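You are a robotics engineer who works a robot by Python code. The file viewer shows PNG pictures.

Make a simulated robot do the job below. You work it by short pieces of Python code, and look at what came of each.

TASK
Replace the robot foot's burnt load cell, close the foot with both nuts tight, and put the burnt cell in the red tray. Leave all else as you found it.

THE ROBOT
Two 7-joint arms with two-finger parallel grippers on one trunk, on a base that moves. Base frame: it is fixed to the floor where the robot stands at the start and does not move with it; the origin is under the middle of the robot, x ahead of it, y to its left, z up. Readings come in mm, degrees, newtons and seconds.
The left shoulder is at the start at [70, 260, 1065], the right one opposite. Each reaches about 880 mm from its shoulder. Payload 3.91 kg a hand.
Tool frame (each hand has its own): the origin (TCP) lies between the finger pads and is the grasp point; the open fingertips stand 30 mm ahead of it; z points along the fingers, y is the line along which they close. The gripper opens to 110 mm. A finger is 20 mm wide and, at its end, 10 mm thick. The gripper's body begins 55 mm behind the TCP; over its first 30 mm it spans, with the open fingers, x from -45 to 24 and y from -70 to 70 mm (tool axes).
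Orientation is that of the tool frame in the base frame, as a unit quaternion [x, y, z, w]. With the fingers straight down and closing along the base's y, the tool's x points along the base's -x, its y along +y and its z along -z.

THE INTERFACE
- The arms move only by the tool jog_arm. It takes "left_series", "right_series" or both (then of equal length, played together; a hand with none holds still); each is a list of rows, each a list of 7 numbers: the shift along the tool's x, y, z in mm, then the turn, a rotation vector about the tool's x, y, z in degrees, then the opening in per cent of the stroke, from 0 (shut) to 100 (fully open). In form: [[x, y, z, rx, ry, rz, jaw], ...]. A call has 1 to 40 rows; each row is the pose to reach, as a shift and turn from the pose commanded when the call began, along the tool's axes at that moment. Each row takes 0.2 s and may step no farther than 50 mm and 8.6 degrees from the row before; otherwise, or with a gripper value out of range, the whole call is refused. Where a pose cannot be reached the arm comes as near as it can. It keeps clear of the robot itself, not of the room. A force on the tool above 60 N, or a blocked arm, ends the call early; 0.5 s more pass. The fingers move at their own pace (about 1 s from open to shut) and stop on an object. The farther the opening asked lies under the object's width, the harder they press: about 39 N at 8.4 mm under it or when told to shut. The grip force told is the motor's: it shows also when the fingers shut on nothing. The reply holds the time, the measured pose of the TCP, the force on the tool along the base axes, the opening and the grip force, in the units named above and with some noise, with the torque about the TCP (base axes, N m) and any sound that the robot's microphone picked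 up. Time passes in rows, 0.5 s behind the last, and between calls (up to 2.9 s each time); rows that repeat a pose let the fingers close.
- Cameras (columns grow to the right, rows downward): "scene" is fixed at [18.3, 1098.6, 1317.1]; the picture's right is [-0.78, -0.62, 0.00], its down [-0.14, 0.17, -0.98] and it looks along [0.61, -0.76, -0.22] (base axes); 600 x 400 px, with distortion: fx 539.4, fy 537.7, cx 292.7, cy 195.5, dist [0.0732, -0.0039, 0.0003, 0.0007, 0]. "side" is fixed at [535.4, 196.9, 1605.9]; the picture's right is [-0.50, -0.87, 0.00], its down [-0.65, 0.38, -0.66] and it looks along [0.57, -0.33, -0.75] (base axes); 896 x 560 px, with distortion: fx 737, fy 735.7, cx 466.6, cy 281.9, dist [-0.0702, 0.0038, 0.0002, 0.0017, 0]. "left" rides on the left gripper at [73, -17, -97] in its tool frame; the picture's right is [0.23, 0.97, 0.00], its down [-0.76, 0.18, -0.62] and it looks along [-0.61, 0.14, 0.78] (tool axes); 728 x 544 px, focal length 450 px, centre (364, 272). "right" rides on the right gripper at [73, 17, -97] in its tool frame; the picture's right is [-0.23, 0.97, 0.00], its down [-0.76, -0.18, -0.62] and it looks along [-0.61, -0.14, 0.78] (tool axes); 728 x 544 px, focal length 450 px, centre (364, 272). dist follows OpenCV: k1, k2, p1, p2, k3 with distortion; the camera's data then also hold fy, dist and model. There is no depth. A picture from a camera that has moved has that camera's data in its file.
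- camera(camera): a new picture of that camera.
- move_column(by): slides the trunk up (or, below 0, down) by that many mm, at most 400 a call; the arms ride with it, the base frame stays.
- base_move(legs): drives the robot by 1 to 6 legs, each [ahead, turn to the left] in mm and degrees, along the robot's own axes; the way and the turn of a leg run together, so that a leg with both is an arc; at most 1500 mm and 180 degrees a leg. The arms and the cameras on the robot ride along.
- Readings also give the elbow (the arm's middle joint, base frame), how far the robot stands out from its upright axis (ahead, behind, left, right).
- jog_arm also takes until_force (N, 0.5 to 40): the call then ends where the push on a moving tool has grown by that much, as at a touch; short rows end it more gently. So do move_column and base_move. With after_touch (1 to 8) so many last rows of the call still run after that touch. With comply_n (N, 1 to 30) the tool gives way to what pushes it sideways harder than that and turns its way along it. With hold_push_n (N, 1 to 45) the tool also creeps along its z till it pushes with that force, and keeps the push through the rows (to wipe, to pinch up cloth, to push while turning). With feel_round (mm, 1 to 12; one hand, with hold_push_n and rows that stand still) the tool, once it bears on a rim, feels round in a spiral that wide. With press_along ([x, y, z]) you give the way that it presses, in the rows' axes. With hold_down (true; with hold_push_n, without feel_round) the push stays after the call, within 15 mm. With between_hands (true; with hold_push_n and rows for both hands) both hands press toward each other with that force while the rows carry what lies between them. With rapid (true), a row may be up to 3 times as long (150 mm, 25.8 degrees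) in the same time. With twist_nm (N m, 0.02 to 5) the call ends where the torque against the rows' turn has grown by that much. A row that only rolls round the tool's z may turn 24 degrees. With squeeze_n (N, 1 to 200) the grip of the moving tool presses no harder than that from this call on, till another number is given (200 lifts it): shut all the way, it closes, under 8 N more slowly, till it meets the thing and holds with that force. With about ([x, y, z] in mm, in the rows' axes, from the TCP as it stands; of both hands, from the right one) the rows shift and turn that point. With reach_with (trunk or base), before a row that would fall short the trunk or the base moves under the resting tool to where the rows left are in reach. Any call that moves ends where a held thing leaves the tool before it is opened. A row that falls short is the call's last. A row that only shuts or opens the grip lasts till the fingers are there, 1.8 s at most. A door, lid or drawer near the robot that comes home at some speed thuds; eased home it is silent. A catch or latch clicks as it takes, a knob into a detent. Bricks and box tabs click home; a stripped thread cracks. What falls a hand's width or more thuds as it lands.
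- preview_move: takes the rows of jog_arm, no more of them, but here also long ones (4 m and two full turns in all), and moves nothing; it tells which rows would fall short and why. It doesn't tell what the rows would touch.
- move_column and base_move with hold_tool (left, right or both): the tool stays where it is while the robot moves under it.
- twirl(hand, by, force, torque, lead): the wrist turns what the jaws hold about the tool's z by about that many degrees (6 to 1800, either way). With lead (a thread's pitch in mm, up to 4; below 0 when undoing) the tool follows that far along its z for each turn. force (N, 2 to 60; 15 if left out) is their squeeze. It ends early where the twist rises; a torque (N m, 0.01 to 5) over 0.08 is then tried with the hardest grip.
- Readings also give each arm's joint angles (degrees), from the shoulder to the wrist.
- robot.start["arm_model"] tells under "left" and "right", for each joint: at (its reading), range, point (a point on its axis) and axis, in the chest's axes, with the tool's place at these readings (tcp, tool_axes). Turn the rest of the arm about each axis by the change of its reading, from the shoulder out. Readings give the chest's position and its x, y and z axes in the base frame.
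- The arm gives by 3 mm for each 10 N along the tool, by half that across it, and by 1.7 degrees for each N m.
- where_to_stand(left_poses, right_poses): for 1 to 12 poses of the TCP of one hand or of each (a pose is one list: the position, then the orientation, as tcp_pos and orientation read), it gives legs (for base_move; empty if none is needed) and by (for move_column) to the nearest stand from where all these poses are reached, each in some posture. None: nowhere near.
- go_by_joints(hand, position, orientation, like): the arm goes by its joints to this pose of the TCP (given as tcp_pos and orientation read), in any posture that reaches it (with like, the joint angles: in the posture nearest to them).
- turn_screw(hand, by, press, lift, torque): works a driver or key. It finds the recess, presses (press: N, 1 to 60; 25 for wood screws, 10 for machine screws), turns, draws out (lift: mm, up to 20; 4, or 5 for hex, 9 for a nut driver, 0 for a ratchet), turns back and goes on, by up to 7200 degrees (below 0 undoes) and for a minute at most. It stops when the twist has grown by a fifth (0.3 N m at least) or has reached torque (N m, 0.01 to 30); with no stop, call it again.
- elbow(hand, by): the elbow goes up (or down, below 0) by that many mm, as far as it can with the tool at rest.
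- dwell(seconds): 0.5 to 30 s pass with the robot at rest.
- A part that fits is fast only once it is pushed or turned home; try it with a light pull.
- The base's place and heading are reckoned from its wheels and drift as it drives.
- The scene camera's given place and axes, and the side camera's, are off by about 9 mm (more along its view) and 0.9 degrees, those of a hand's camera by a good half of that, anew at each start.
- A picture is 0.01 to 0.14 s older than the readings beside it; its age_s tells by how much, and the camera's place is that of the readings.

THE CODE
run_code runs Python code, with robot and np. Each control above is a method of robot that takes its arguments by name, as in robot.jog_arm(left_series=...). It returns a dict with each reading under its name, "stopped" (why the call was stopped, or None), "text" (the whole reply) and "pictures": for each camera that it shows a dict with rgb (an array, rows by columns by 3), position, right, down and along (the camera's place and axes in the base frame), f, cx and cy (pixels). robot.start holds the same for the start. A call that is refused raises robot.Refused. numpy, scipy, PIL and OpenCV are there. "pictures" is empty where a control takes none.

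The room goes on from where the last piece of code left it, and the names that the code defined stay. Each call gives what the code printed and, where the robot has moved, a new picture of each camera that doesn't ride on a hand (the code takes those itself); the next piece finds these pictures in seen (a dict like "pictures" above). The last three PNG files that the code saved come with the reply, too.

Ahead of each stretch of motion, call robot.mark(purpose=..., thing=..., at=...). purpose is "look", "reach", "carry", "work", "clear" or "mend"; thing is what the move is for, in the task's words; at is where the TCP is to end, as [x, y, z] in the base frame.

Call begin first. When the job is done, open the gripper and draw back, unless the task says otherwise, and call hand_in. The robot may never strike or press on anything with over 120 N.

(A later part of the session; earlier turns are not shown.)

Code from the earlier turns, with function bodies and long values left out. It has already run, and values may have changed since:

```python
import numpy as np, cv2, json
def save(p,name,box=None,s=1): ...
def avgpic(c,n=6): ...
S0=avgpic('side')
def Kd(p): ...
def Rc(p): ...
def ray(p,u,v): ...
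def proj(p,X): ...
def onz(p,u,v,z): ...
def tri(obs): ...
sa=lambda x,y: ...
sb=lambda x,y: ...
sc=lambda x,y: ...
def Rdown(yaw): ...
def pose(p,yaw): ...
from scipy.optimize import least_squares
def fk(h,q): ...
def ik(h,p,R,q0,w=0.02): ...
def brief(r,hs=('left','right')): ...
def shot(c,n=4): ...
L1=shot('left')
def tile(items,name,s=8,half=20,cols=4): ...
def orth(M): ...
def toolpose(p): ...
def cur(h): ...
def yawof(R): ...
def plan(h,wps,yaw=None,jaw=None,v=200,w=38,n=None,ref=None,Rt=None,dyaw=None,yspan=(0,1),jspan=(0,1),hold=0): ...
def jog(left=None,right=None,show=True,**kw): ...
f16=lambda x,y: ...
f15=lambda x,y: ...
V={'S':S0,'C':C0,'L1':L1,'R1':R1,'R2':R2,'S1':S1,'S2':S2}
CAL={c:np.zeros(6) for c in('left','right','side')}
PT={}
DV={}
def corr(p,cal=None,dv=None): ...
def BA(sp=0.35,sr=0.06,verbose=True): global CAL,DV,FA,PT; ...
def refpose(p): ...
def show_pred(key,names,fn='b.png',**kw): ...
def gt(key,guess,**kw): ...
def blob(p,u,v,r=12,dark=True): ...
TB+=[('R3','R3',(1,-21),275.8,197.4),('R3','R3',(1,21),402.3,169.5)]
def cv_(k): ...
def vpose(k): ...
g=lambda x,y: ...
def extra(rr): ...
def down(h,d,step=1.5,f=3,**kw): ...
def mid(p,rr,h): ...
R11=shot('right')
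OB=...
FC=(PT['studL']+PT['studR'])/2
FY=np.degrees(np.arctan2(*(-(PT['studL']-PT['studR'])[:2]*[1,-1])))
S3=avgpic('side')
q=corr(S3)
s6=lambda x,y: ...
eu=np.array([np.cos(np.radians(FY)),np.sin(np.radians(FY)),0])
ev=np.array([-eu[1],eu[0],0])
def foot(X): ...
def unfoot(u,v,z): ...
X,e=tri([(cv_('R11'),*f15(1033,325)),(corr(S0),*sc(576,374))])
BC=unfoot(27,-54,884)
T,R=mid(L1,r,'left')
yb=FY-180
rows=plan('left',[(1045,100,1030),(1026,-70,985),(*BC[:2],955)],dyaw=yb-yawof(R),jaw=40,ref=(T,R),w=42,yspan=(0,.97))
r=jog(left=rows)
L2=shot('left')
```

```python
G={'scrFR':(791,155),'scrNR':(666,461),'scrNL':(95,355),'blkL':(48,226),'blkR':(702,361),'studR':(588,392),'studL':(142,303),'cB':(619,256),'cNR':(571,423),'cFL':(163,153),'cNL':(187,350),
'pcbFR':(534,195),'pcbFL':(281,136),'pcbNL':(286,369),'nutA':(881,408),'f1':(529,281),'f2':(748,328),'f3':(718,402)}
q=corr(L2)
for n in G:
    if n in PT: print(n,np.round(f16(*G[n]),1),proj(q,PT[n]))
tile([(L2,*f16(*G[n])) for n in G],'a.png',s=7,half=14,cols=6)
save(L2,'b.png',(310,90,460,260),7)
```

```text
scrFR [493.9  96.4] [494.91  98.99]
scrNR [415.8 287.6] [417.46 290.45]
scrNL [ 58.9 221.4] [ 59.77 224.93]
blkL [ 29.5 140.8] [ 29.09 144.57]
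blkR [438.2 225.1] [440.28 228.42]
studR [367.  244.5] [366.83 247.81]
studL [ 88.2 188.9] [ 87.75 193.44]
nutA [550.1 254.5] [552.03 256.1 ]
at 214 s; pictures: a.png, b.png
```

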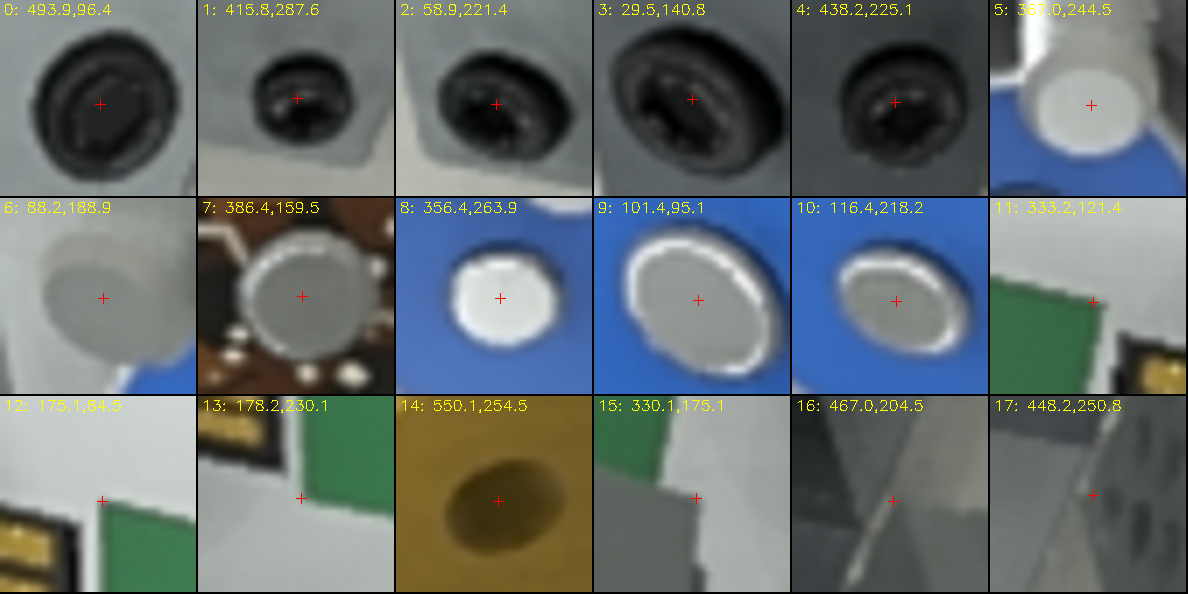

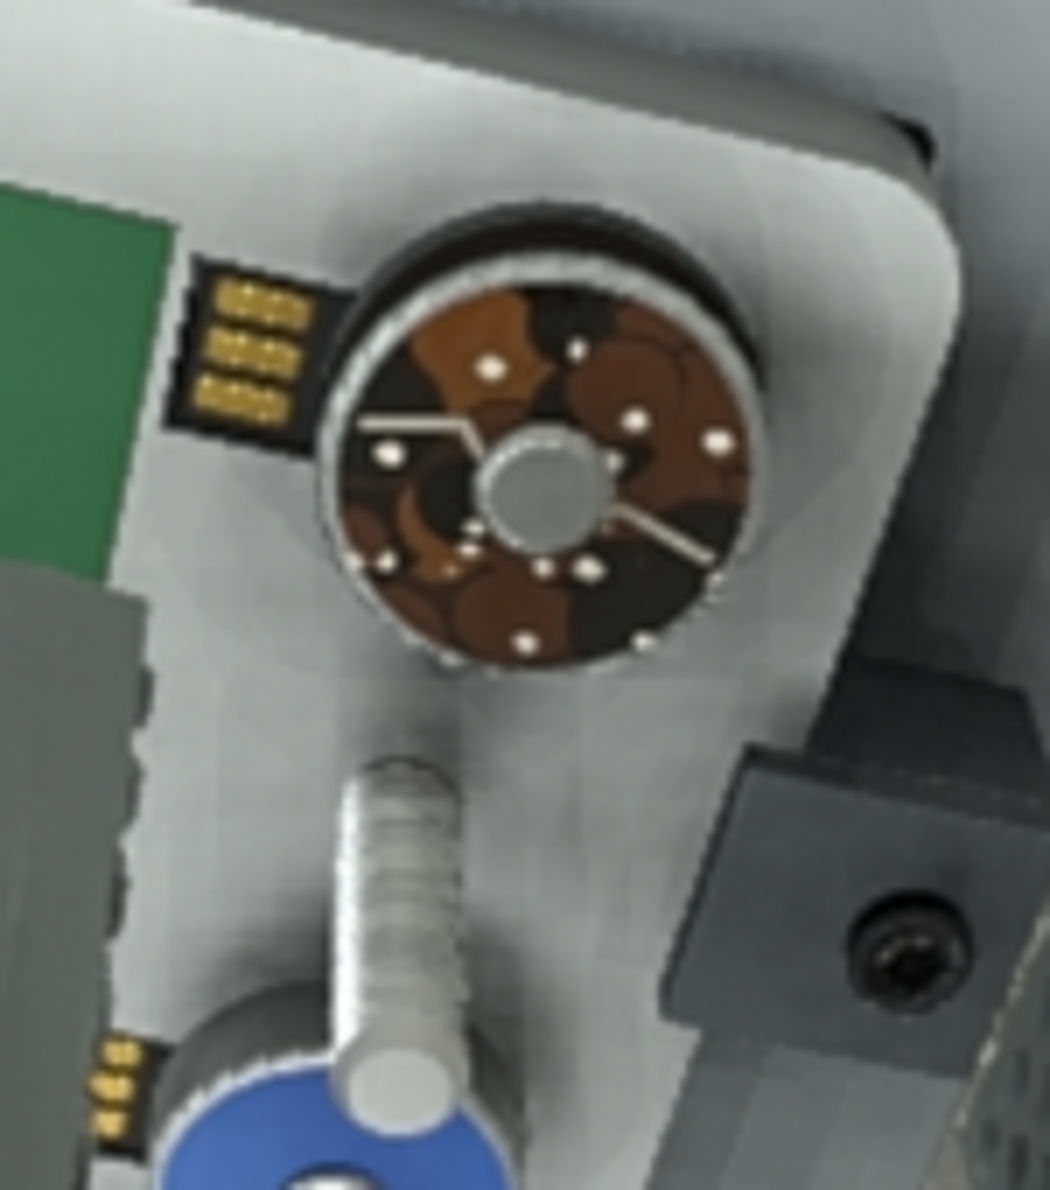

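```python
OB+=[('L2','scrFR',494.7,96.7),('L2','scrNR',416.7,287.8),('L2','scrNL',60,221.9),('L2','blkL',30.1,141),('L2','blkR',439.3,225.5),('L2','studR',366.7,245.5),('L2','studL',88.2,191),
('L2','cB',387.3,160.2),('L2','cNR',356.9,264.3),('L2','cFL',101.6,95.8),('L2','cNL',116.9,218.9),('L2','pcbFR',334.6,121.8),('L2','pcbFL',175.2,84.4),('L2','pcbNL',178.5,230.1),('L2','nutA',550.9,255.2)]
for k,xy in {'cB':(762,217),'cNR':(932,383),'cFL':(342,486),'cNL':(508,669),'pcbFR':(654,281),'pcbFL':(419,432),'pcbNL':(630,655)}.items(): OB.append(('S3',k,*s6(*xy)))
TB+=[('L2','L2',(1,-20),330.6,175.3),('L2','L2',(1,20),467.7,204.8),('L2','L2',(-1,20),447.5,250.5)]
BA(sp=.7,sr=.1,verbose=False)
for k in CAL: print(k,CAL[k])
for n in ('cB','cNR','cFL','cNL','pcbFR','pcbFL','pcbNL','studR','studL','nutA'): print(n,PT[n],foot(PT[n]))
print(DV['L2'],vpose('L2')[0])
q=cv_('L2'); b7=lambda x,y:(310+x/7-.5,90+y/7-.5)
zs=PT['pcbFR'][2]
for z in (881,882,883):
    print(z,[foot(onz(q,*b7(*xy),z))[:2] for xy in [(322,465),(765,470),(545,255),(540,675)]])
print([foot(onz(q,*b7(*xy),zs)) for xy in [(545,201),(194,255),(165,427),(352,293),(310,458)]])
```

```text
left [ 0.24 -8.73  1.   -0.06 -0.33 -0.26]
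right [ 3.31  6.45 -8.39  0.12  0.3   0.47]
side [ 4.88  5.03  0.92  0.15  0.21 -1.02]
cB [1023.08  -96.29  884.45] [ 27.24 -53.89 884.45]
cNR [ 969.89 -105.25  884.3 ] [-26.69 -53.63 884.3 ]
cFL [1004.59    9.95  884.06] [ 27.17  53.94 884.06]
cNL [951.32   0.85 884.03] [-26.88  54.08 884.03]
pcbFR [1025.7   -72.31  874.71] [ 33.92 -30.7  874.71]
pcbFL [1015.21  -11.76  874.61] [ 33.93  30.74 874.61]
pcbNL [948.36 -23.28 874.64] [-33.91  30.81 874.64]
studR [995.99 -99.01 906.34] [  0.08 -51.94 906.34]
studL [978.29   3.46 906.36] [  0.14  52.05 906.36]
nutA [1001.16 -200.24  865.05] [ -12.1  -152.57  865.05]
[-0.15 -0.33  0.88  0.    0.03  0.03] [1023.05  -96.56  956.01]
881 [array([ 24.54, -41.48]), array([ 30.15, -66.39]), array([ 39.39, -50.77]), array([ 14.47, -57.19])]
882 [array([ 24.98, -41.41]), array([ 30.56, -66.16]), array([ 39.74, -50.63]), array([ 14.97, -57.02])]
883 [array([ 25.42, -41.33]), array([ 30.97, -65.94]), array([ 40.1, -50.5]), array([ 15.47, -56.85])]
[array([ 40.14, -50.79, 874.71]), array([ 32.5 , -32.08, 874.71]), array([ 21.92, -32.41, 874.71]), array([ 32.42, -41.37, 874.71]), array([ 22.01, -41.19, 874.71])]
at 214 s; pictures: none, as the robot has not moved
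```

```python
BC=unfoot(27.15,-53.9,884.2)
robot.mark(purpose='reach',thing='burnt load cell',at=[*BC[:2],906])
r=jog(left=plan('left',[(*BC[:2],906.0)],yaw=yb,jaw=35,n=6,ref=vpose('L2')))
L3=shot('left'); V['L3']=L3; print(toolpose(L3)[0]); save(L3,'a.png',None,1.6)
def locate(key,obs,sp=1.5,sr=.15):
    p=V[key]
    def f(d):
        q=corr(p,None,d); return np.r_[np.concatenate([(proj(q,PT[n] if isinstance(n,str) else n)-(u,v))/.6 for n,u,v in obs]),d/[sp,sp,sp,sr,sr,sr]]
    s=least_squares(f,np.zeros(6)); DV[key]=s.x; print(key,'dv',s.x,'res',np.round(s.fun[:-6]*.6,1),'pose',vpose(key)[0],round(yawof(vpose(key)[1]),2)); return vpose(key)
show_pred('L3',['cB','scrFR','blkR','studR','pcbFR','pcbFL','cFL','cNL'],s=7,half=18,cols=4)
```

```text
stopped: None t 215.9
left [1023.3, -94.7, 904.9] yaw -170.7 z [0.004, 0.0, -1.0] F [0.9, 0.2, -0.2] T [-0.01, 0.01, 0.01] w 35.2 0.1 q [120.0, -18.9, -121.1, 70.4, -59.2, 39.9, 12.0]
{"left joints allow a turn about the tool's z of": [30.0, -170.0]}
[1023.67  -96.38  905.54]
cB [392.9  232.28]
scrFR [528.17 147.16]
blkR [457.8  302.35]
studR [367.04 342.03]
pcbFR [325.26 183.54]
pcbFL [119.22 141.  ]
cFL [ 20.57 159.17]
cNL [ 57.54 299.03]
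at 216 s; pictures: scene, side, a.png, b.png
```

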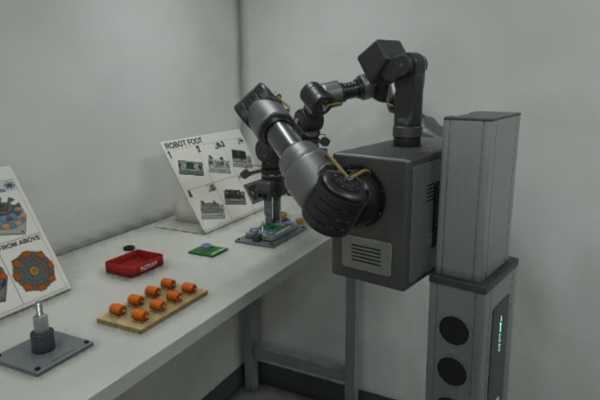

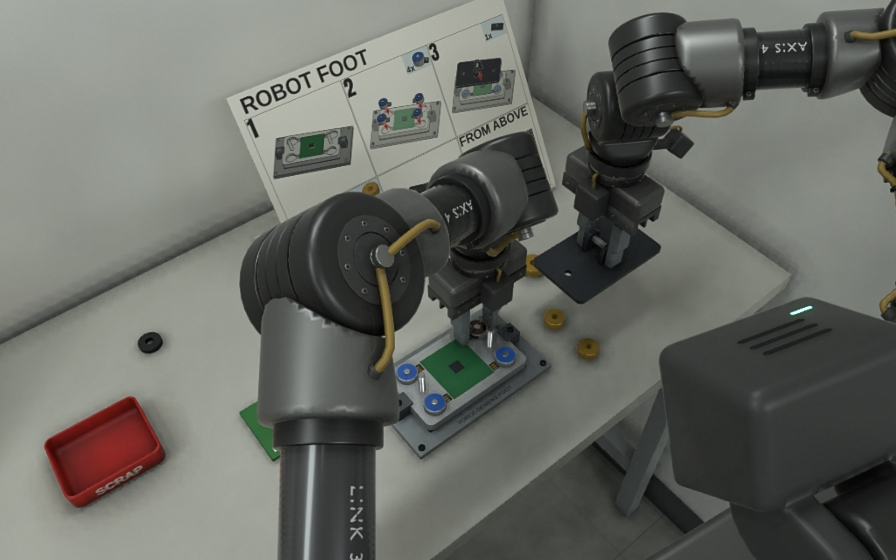

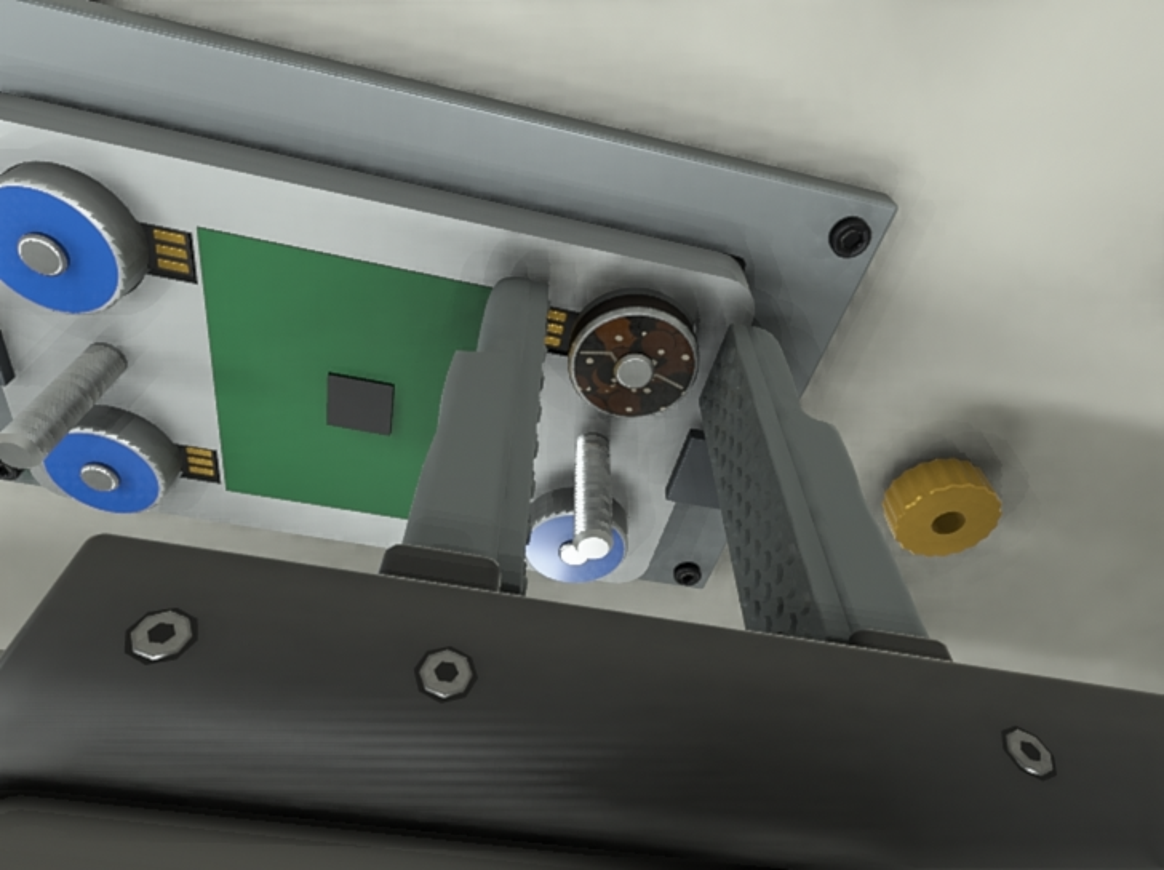

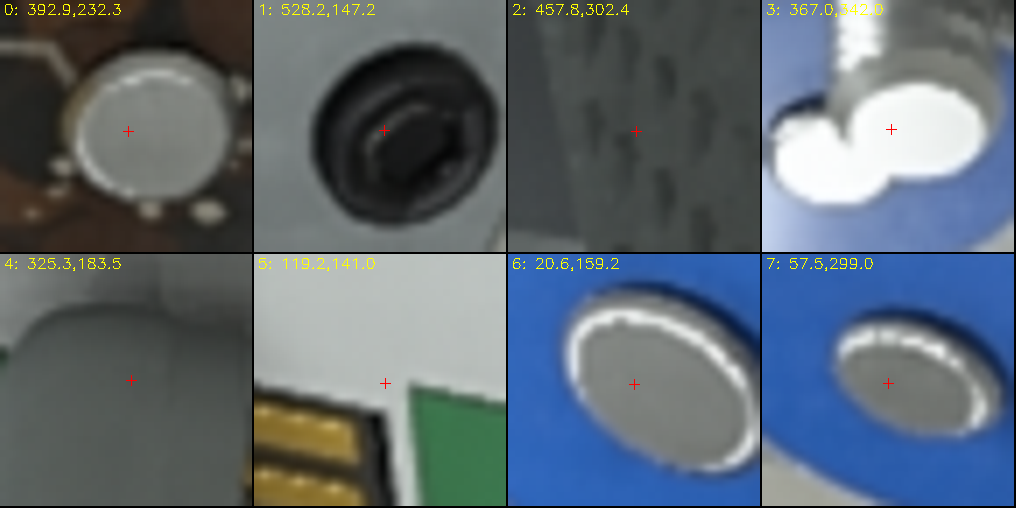

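```python
ob=[('cB',396.2,232.9),('scrFR',531,147.8),('studR',370.7,342.3),('pcbFL',122.6,141.2),('cFL',24.7,160.1),('cNL',61.2,299.7)]
T,R=locate('L3',ob)
OB+=[('L3',*o) for o in ob]
d=R.T@(np.r_[BC[:2],T[2]]-T); print(d)
assert np.linalg.norm(d)<2.5
robot.mark(purpose='reach',thing='burnt load cell',at=[*BC[:2],905.5])
r=jog(left=[[d[0],d[1],0,0,0,0,29/1.1],[d[0],d[1],0,0,0,0,0]],squeeze_n=20)
L4=shot('left'); V['L4']=L4; print(toolpose(L4)[0]); save(L4,'a.png',(280,140,500,310),5)
```

```text
L3 dv [-0.22  1.04  0.04 -0.01  0.01 -0.03] res [ 0.  -0.2  0.1 -0.2 -0.3  0.1  0.4  0.5 -0.  -0.1 -0.4 -0.2] pose [1023.45  -95.34  905.59] -170.59
[-0.62  0.89 -0.  ]
stopped: None t 216.9
left [1023.8, -96.4, 904.6] yaw -170.6 z [0.002, 0.002, -1.0] F [-0.1, -0.9, 1.7] T [-0.04, 0.0, 0.0] w 24.8 19.3 q [120.0, -19.3, -121.2, 69.9, -59.3, 40.2, 11.9]
{"left joints allow a turn about the tool's z of": [30.0, -170.0]}
[1023.23  -95.32  904.36]
at 217 s; pictures: scene, side, a.png
```

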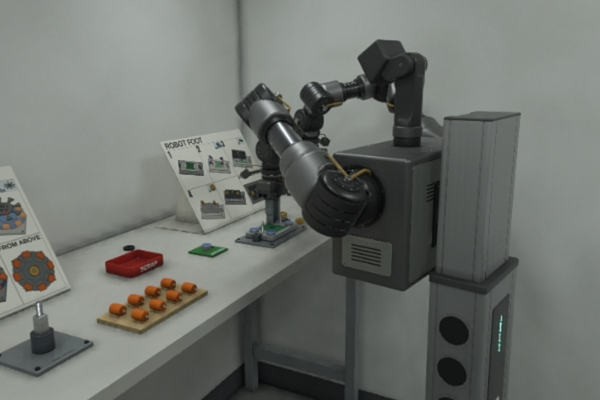

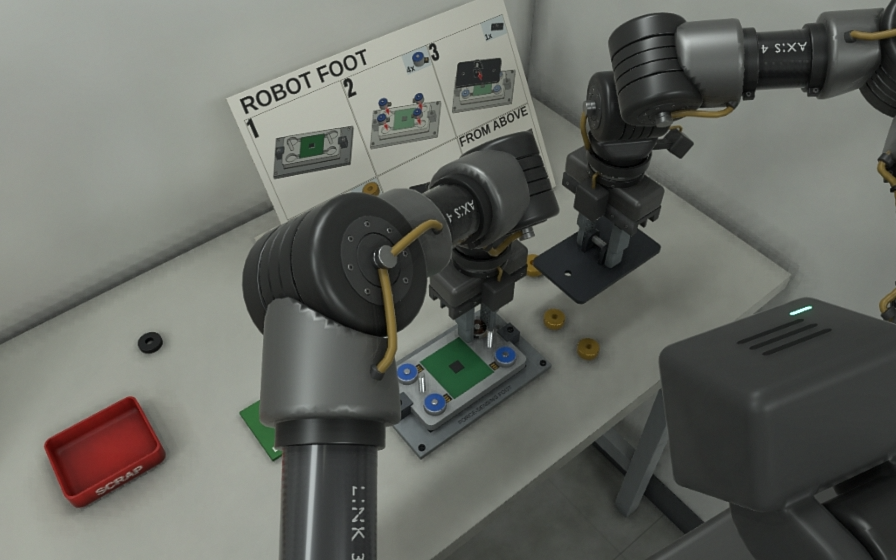

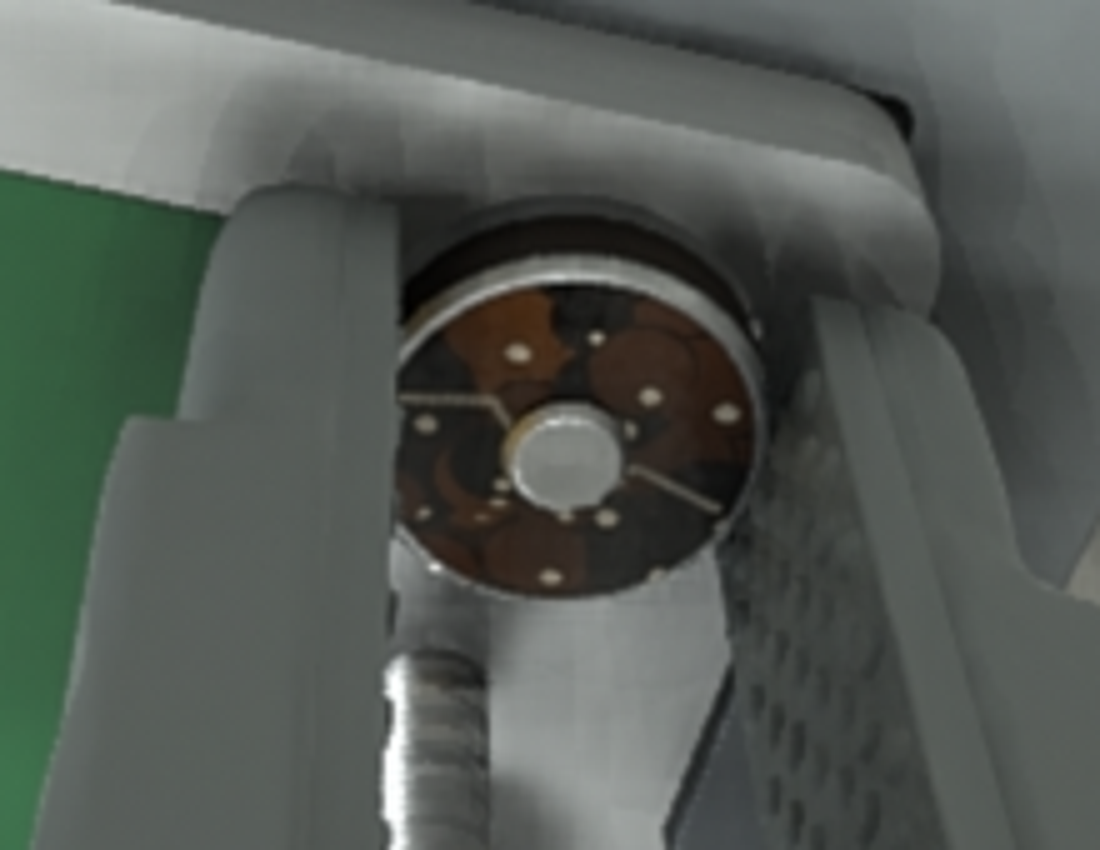

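```python
def track(src,dst,uv,guess=None,half=9,search=10):
    a=cv2.cvtColor(src['rgb'],cv2.COLOR_RGB2GRAY).astype(np.float32); b=cv2.cvtColor(dst['rgb'],cv2.COLOR_RGB2GRAY).astype(np.float32)
    guess=uv if guess is None else guess
    t=cv2.getRectSubPix(a,(2*half+1,)*2,tuple(map(float,uv))); w=cv2.getRectSubPix(b,(2*(half+search)+1,)*2,tuple(map(float,guess)))
    m=cv2.matchTemplate(w,t,cv2.TM_CCOEFF_NORMED); _,mx,_,(x,y)=cv2.minMaxLoc(m)
    sub=lambda l,c,r:0.5*(l-r)/(l-2*c+r)
    dx=sub(*m[y,x-1:x+2]) if 0<x<m.shape[1]-1 else 0; dy=sub(*m[y-1:y+2,x]) if 0<y<m.shape[0]-1 else 0
    return guess[0]+x+dx-search,guess[1]+y+dy-search,mx
ob4=[]
for n,u,v in ob:
    t=track(L3,L4,(u,v),half=13); print(n,t)
    if n!='cB' and n!='studR' and t[2]>.8: ob4.append((n,*t[:2]))
CELL_T,CELL_R=locate('L4',ob4); CB4=track(L3,L4,ob[0][1:],half=13)
TR=np.array([1072.,349.])
robot.mark(purpose='carry',thing='burnt load cell',at=[*TR,892])
T,R=CELL_T,CELL_R
rows=plan('left',[T+[0,0,14],T+[0,0,36],T+[3,15,62],(1050,170,975),(1070,325,955),(*TR,925),(*TR,900)],dyaw=120,v=170,ref=(T,R),yspan=(.18,.95),w=41)
print(len(rows),np.array(rows)[:8,:6]); print(robot.preview_move(left_series=rows)['text'])
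r=jog(left=rows,squeeze_n=20)
L5=shot('left'); V['L5']=L5; print(toolpose(L5)[0]); save(L5,'a.png',None,1.5)
S4=avgpic('side'); S4['cam']='side'; V['S4']=S4; save(S4,'b.png',(420,290,540,390),8)
```

```text
cB (np.float32(392.60034), np.float32(232.1282), 0.9694200754165649)
scrFR (np.float32(527.6997), np.float32(146.70995), 0.9829225540161133)
studR (np.float32(367.47784), np.float32(341.82034), 0.9134474396705627)
pcbFL (np.float32(117.6296), np.float32(139.88881), 0.9905745983123779)
cFL (np.float32(19.214825), np.float32(158.86029), 0.9343087673187256)
cNL (np.float32(56.63073), np.float32(298.66687), 0.9674184322357178)
L4 dv [ 0.39 -1.39  1.04 -0.03  0.   -0.07] res [ 0.1  0.   0.3  0.5 -0.2 -0.3 -0.1 -0.1] pose [1023.61  -96.7   905.39] -170.55
27 [[  0.    -0.    -1.85   0.     0.     0.  ]
 [  0.    -0.01  -7.4    0.     0.     0.  ]
 [  0.    -0.01 -16.65   0.     0.     0.  ]
 [  0.01  -0.02 -29.61   0.     0.     0.  ]
 [  0.86  -2.14 -45.95  -0.    -0.    -0.01]
 [  5.14 -13.47 -61.77  -0.    -0.    -0.9 ]
 [ 12.18 -36.33 -64.21  -0.    -0.    -3.15]
 [ 19.44 -62.69 -65.91  -0.    -0.01  -6.79]]
every row is in reach
stopped: None t 222.7
left [1070.0, 350.1, 900.4] yaw -50.6 z [-0.0, 0.004, -1.0] F [-0.3, -0.1, -0.6] T [0.03, -0.03, -0.01] w 24.8 19.4 q [120.1, 36.1, -125.6, 89.5, -73.6, 23.9, 88.9]
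{"left joints allow a turn about the tool's z of": [260.0, -80.0]}
[1069.49  348.46  900.27]
at 223 s; pictures: scene, side, a.png, b.png
```

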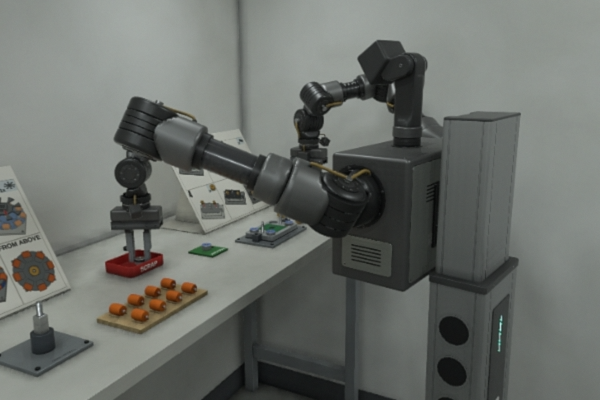

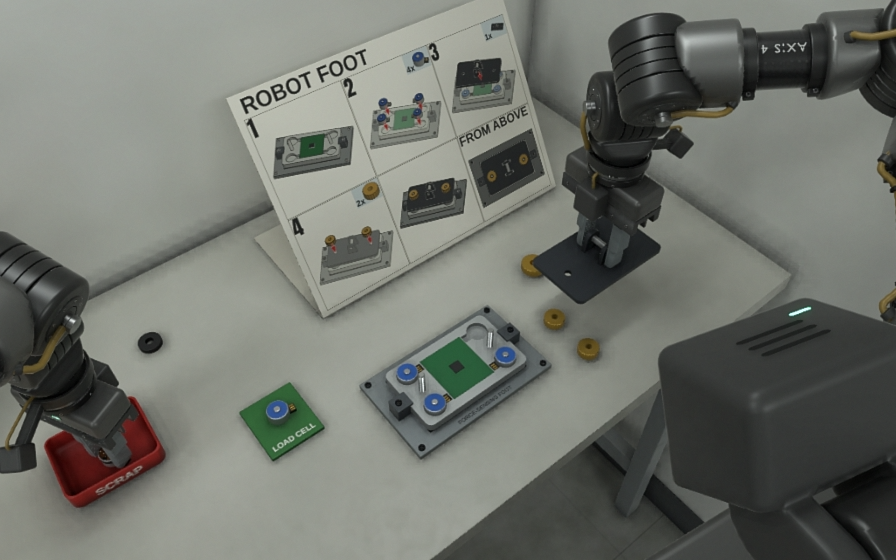

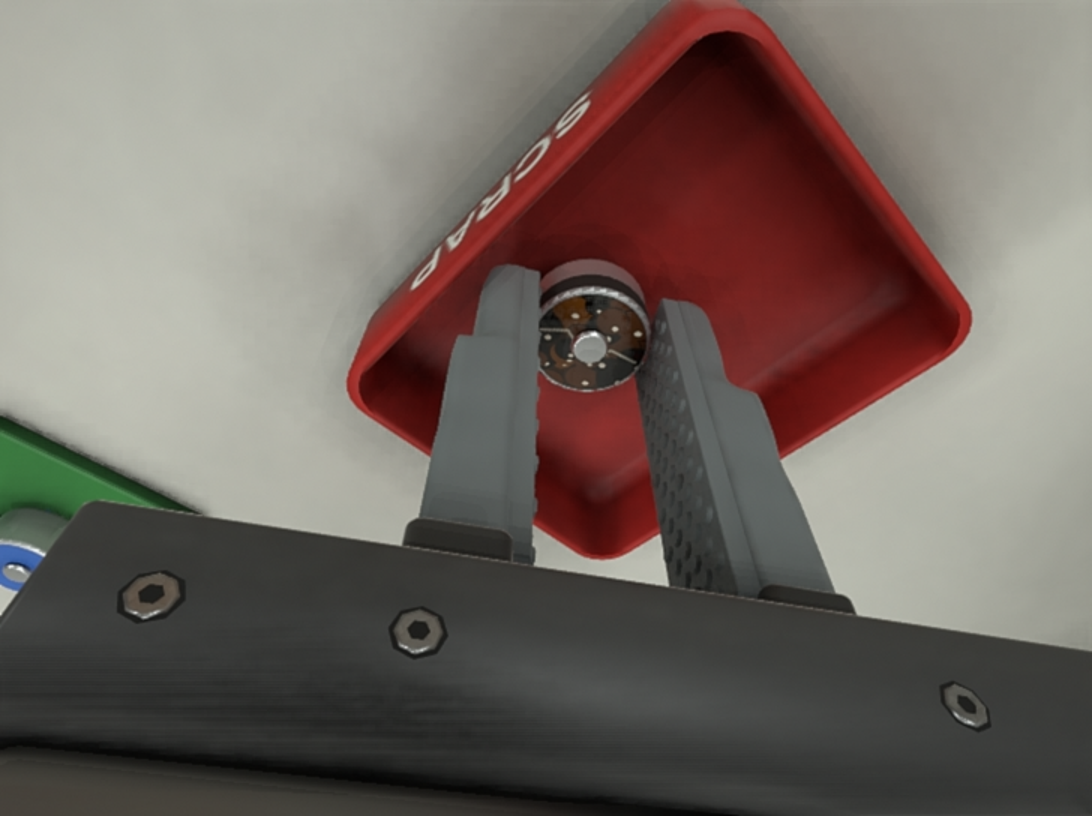

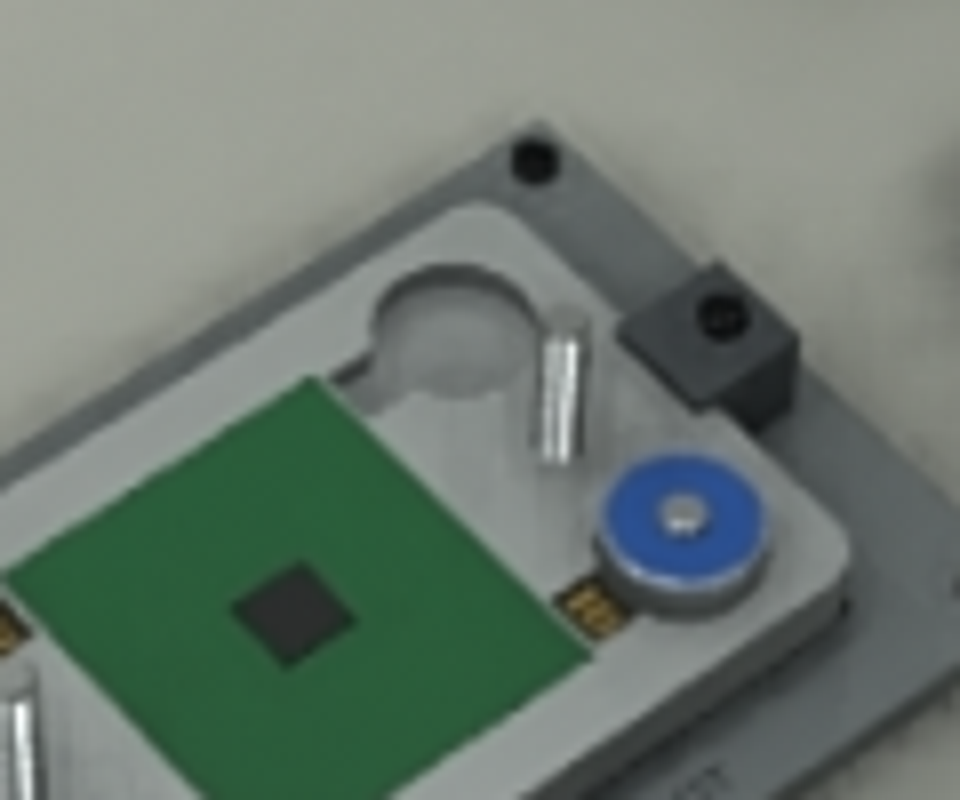

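```python
r=down('left',16,2,2.5)
L6=shot('left'); print(toolpose(L6)[0])
TRAYT,R=mid(L6,r,'left')
q=cv_('R11'); g=lambda x,y:(620+x/6-.5,120+y/6-.5)
cs=[onz(q,*g(*xy),861.5) for xy in [(357,547),(353,650),(489,516),(473,621)]]; print(np.array(cs))
gs=[onz(q,*g(*xy),861.5) for xy in [(375,563),(457,545),(368,600),(450,580),(362,635),(445,615)]]; print(np.array(gs))
d=(gs[0]+gs[2]+gs[4]-gs[1]-gs[3]-gs[5]); print(np.degrees(np.arctan2(d[1],d[0])))
NC,e=tri([(corr(L5),*f15(15,573)),(corr(S0),*sc(455,390))]); print(NC,e)
d=(cs[0]+cs[1])/2-NC; print(np.degrees(np.arctan2(d[1],d[0])),np.linalg.norm(d[:2]))
```

```text
stopped: stopped in row 7 (left hand): the force on the tool changed by as much as was asked; the commanded pose now lies on the row's line, as far along as the tool got t 224.6
left [1070.5, 349.5, 890.8] yaw -50.7 z [0.001, 0.002, -1.0] F [-0.5, -0.4, -0.2] T [-0.01, 0.02, 0.01] w 24.8 18.9 q [118.9, 36.3, -125.5, 89.5, -72.9, 23.0, 89.0]
{"left joints allow a turn about the tool's z of": [270.0, -80.0], 'stopped in row 7 (left hand)': "the force on the tool changed by as much as was asked; the commanded pose now lies on the row's line, as far along as the tool got"}
[1070.04  348.73  889.98]
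[[1033.5   141.45  861.5 ]
 [1043.01  142.84  861.5 ]
 [1032.97  150.47  861.5 ]
 [1042.36  151.24  861.5 ]]
[[1035.27  143.02  861.5 ]
 [1035.04  148.68  861.5 ]
 [1038.56  143.12  861.5 ]
 [1038.13  148.79  861.5 ]
 [1041.74  143.26  861.5 ]
 [1041.31  149.06  861.5 ]]
-86.33834528227221
[1036.68  163.07  871.3 ] [0.7, 0.7]
-85.70125015210863 20.98448606597329
at 225 s; pictures: scene, side
```

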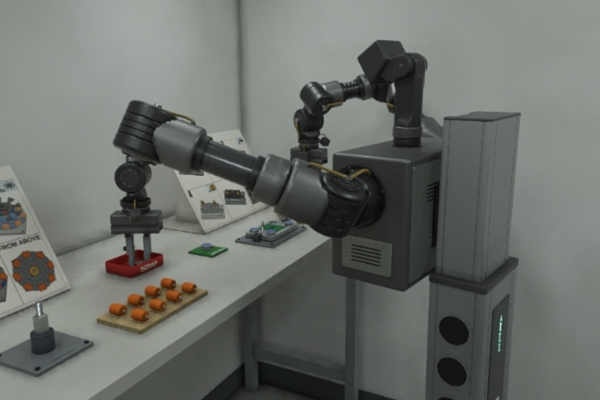

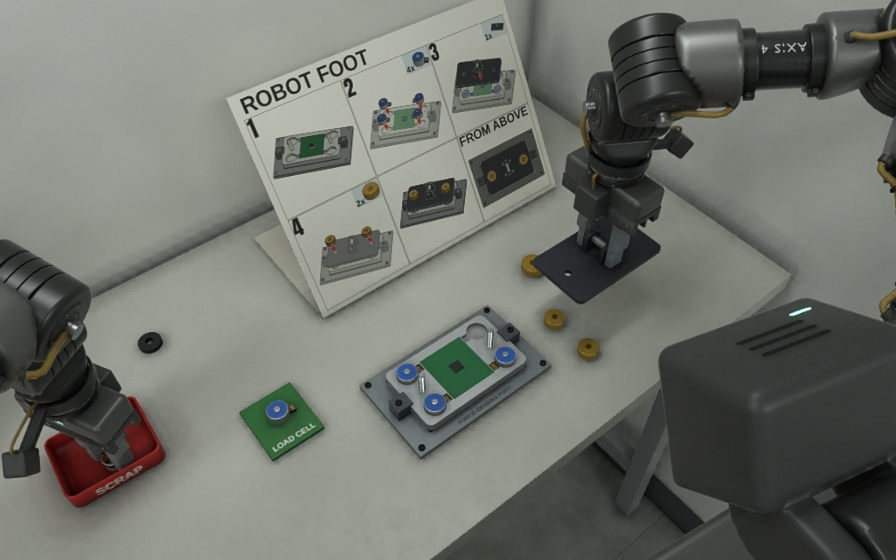

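```python
robot.mark(purpose='clear',thing='burnt load cell',at=list(TRAYT))
r=jog(left=[[0,0,0,0,0,0,36/1.1]],show=False)
T,R=mid(L6,r,'left')
rows=plan('left',[T+[0,0,22],(1066,325,948),(1045,205,948),(*NC[:2],925)],yaw=4,jaw=38,v=170,ref=(T,R),yspan=(.12,1),w=41)
print(len(rows)); pv=robot.preview_move(left_series=rows)['text']; print(pv)
if pv.startswith('every row'):
    robot.mark(purpose='reach',thing='new load cell',at=[*NC[:2],925])
    r=jog(left=rows)
    L7=shot('left'); V['L7']=L7; print(toolpose(L7)[0]); save(L7,'a.png',None,1.5); save(L7,'b.png',(300,110,460,250),7)
```

```text
11
every row is in reach
stopped: None t 228.0
left [1037.7, 162.4, 925.7] yaw 4.2 z [0.006, 0.002, -1.0] F [-0.3, 0.5, -1.0] T [-0.01, -0.03, 0.02] w 36.6 0.1 q [120.4, 19.0, -115.5, 98.5, -71.3, 25.7, 171.7]
{"left joints allow a turn about the tool's z of": [350.0, 0.0]}
[1035.8   163.79  925.44]
at 228 s; pictures: scene, side, a.png, b.png
```

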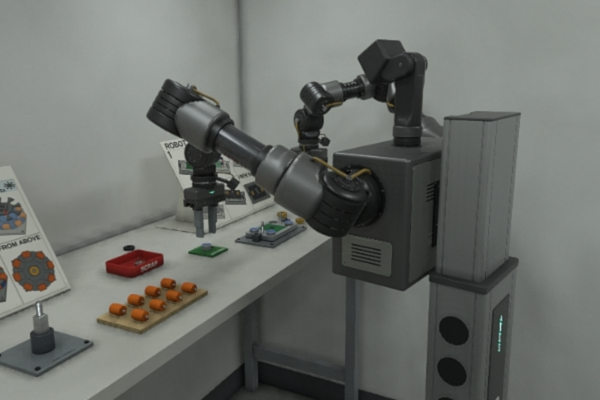

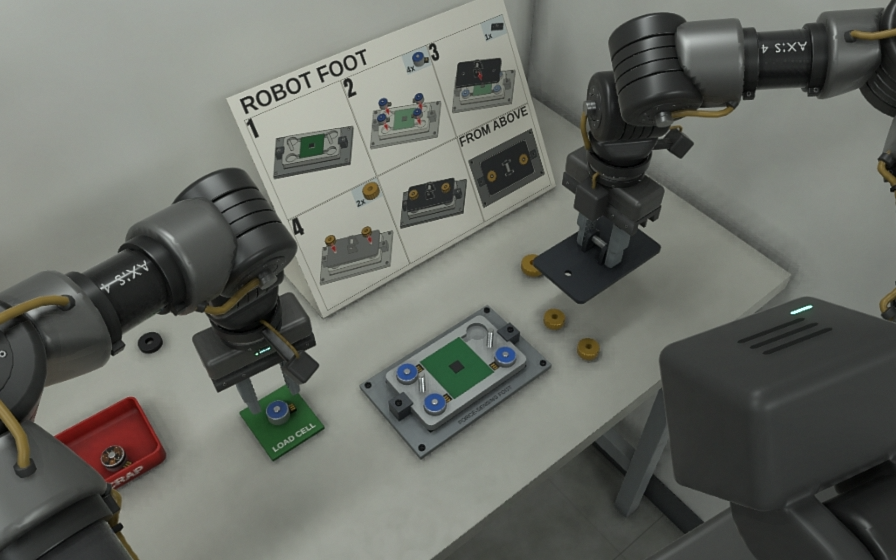

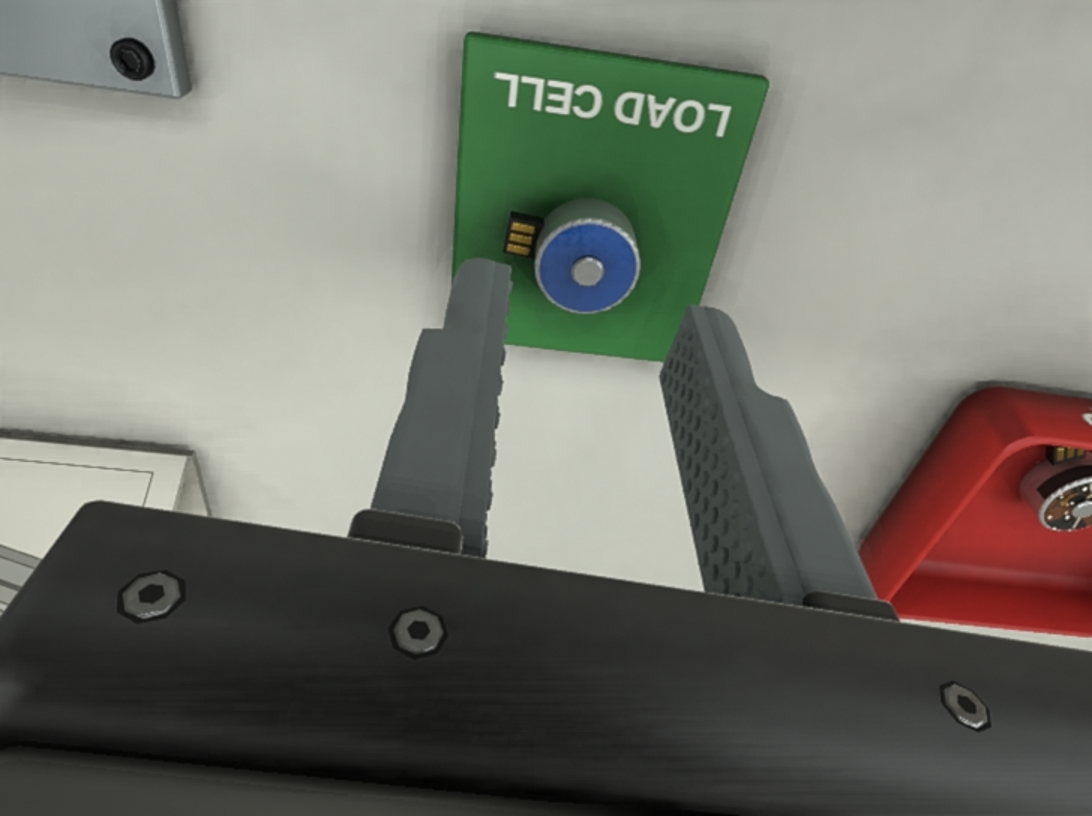

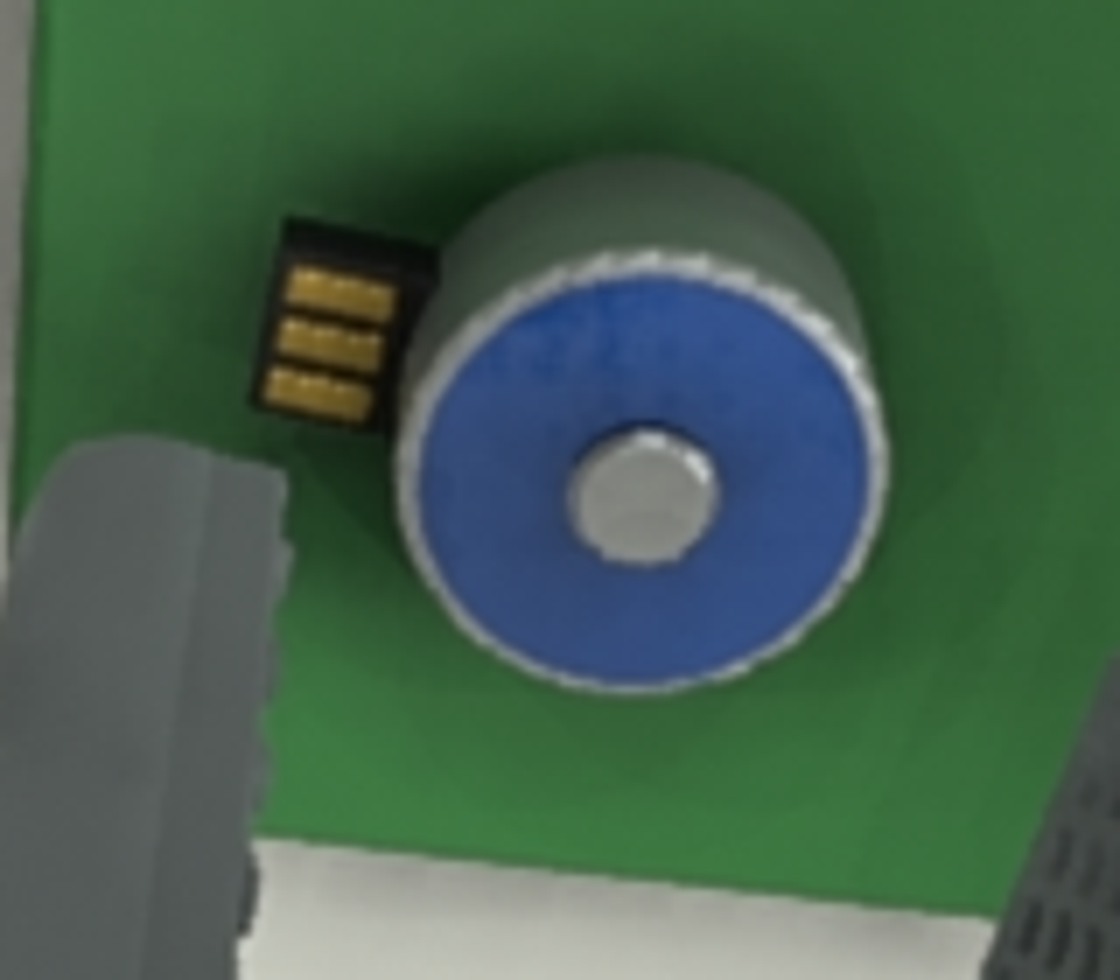

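```python
g7=lambda x,y:(300+x/7-.5,110+y/7-.5)
OB+=[('L7','scrFL',*blob(L7,*f15(131,59),19)[:2]),('L7','new',*g7(643,499)),('S','new',*sc(455,391)),('L7','tab',*g7(330,345)),('R11','tab',620+409/6-.5,120+590/6-.5),('S','tab',*sc(576,374)),('L5','new',*f15(15,573))]
BA(sp=.7,sr=.1,verbose=False)
print(PT['new'],PT['tab'],DV['L7'],vpose('L7')[0]); print(CAL)
def ringfit(key,center,z,rr=(8,16),sign=1,thr=None):
    # blue disk outline -> points on plane z
    p=V[key]; q=cv_(key); a=p['rgb'].astype(np.float32); b=a[...,2]-(a[...,0]+a[...,1])/2
    pts=[]
    for th in np.radians(np.arange(0,360,6)):
        rs=np.arange(rr[0],rr[1],.05); X=np.c_[center[0]+rs*np.cos(th),center[1]+rs*np.sin(th),np.full(len(rs),z)]
        uv=proj(q,X).astype(np.float32); val=cv2.remap(b,uv[None,:,0],uv[None,:,1],cv2.INTER_LINEAR)[0]
        hi=np.median(val[:30]); 
        if hi<25: continue
        i=np.argmax(val<hi/2)
        if i>0: pts.append(X[i,:2])
    pts=np.array(pts); s=least_squares(lambda c:np.linalg.norm(pts-c[:2],axis=1)-c[2],[*center[:2],11],loss='soft_l1',f_scale=.1)
    return s.x,np.std(s.fun),len(pts)
for k,n in (('L2','cFL'),('L2','cNL'),('L2','cNR')): print(n,ringfit(k,PT[n],882),PT[n])
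for z in (867,868,869,870): print(z,ringfit('L7',PT['new'],z))
q=cv_('L7'); gs=[onz(q,*g7(*xy),PT['tab'][2]) for xy in [(288,284),(396,303),(277,335),(384,355),(265,386),(372,406)]]
d=(gs[0]+gs[2]+gs[4]-gs[1]-gs[3]-gs[5]); print(np.degrees(np.arctan2(d[1],d[0])))
d=PT['tab']-PT['new']; print(np.degrees(np.arctan2(d[1],d[0])),d)
```

```text
[1036.62  163.41  871.37] [1037.83  146.21  861.38] [ 0.73 -1.    0.33 -0.03 -0.01  0.02] [1036.53  162.8   925.77]
{'left': array([ 0.19, -8.97,  0.97, -0.06, -0.26, -0.3 ]), 'right': array([ 3.3 ,  6.39, -8.39,  0.13,  0.33,  0.43]), 'side': array([ 4.06,  4.57,  1.95,  0.11,  0.16, -1.07])}
cFL (array([1004.07,   10.18,   11.92]), np.float64(0.02870890872108906), 60) [1004.34   10.07  883.82]
cNL (array([950.68,   0.91,  11.91]), np.float64(0.1713398886316836), 60) [951.01   0.83 883.76]
cNR (array([ 969.37, -105.7 ,   11.9 ]), np.float64(0.07448654468642772), 53) [ 969.74 -105.31  884.03]
867 (array([1038.15,  164.14,   12.12]), np.float64(0.02822195360802959), 60)
868 (array([1037.66,  163.93,   12.03]), np.float64(0.03279316508646045), 60)
869 (array([1037.18,  163.72,   11.96]), np.float64(0.030410414954830437), 60)
870 (array([1036.7 ,  163.5 ,   11.88]), np.float64(0.03091498551276077), 60)
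-83.54073830226277
-85.98460831302295 [  1.21 -17.2   -9.98]
at 228 s; pictures: none, as the robot has not moved
```

```python
NC=PT['new'].copy()
robot.mark(purpose='reach',thing='new load cell',at=[*NC[:2],893.2])
r=jog(left=plan('left',[(*NC[:2],893.3)],yaw=4,jaw=34,n=5,ref=vpose('L7')))
L8=shot('left'); V['L8']=L8; print(toolpose(L8)[0]); save(L8,'a.png',(280,140,500,310),5)
print(CB4)
show_pred('L8',['new','tab','scrFL'],s=7,half=22,cols=3)
```

```text
stopped: None t 229.4
left [1038.0, 162.8, 893.9] yaw 4.1 z [-0.004, -0.0, -1.0] F [0.2, -0.1, 0.3] T [-0.01, 0.0, 0.0] w 33.9 0.1 q [117.4, 19.0, -117.1, 98.9, -68.7, 23.0, 172.3]
{"left joints allow a turn about the tool's z of": [350.0, 0.0]}
[1037.81  163.46  892.84]
(np.float32(392.60034), np.float32(232.1282), 0.9694200754165649)
new [395.18 227.26]
tab [341.97 199.84]
scrFL [27.04 62.83]
at 229 s; pictures: scene, side, a.png, b.png
```

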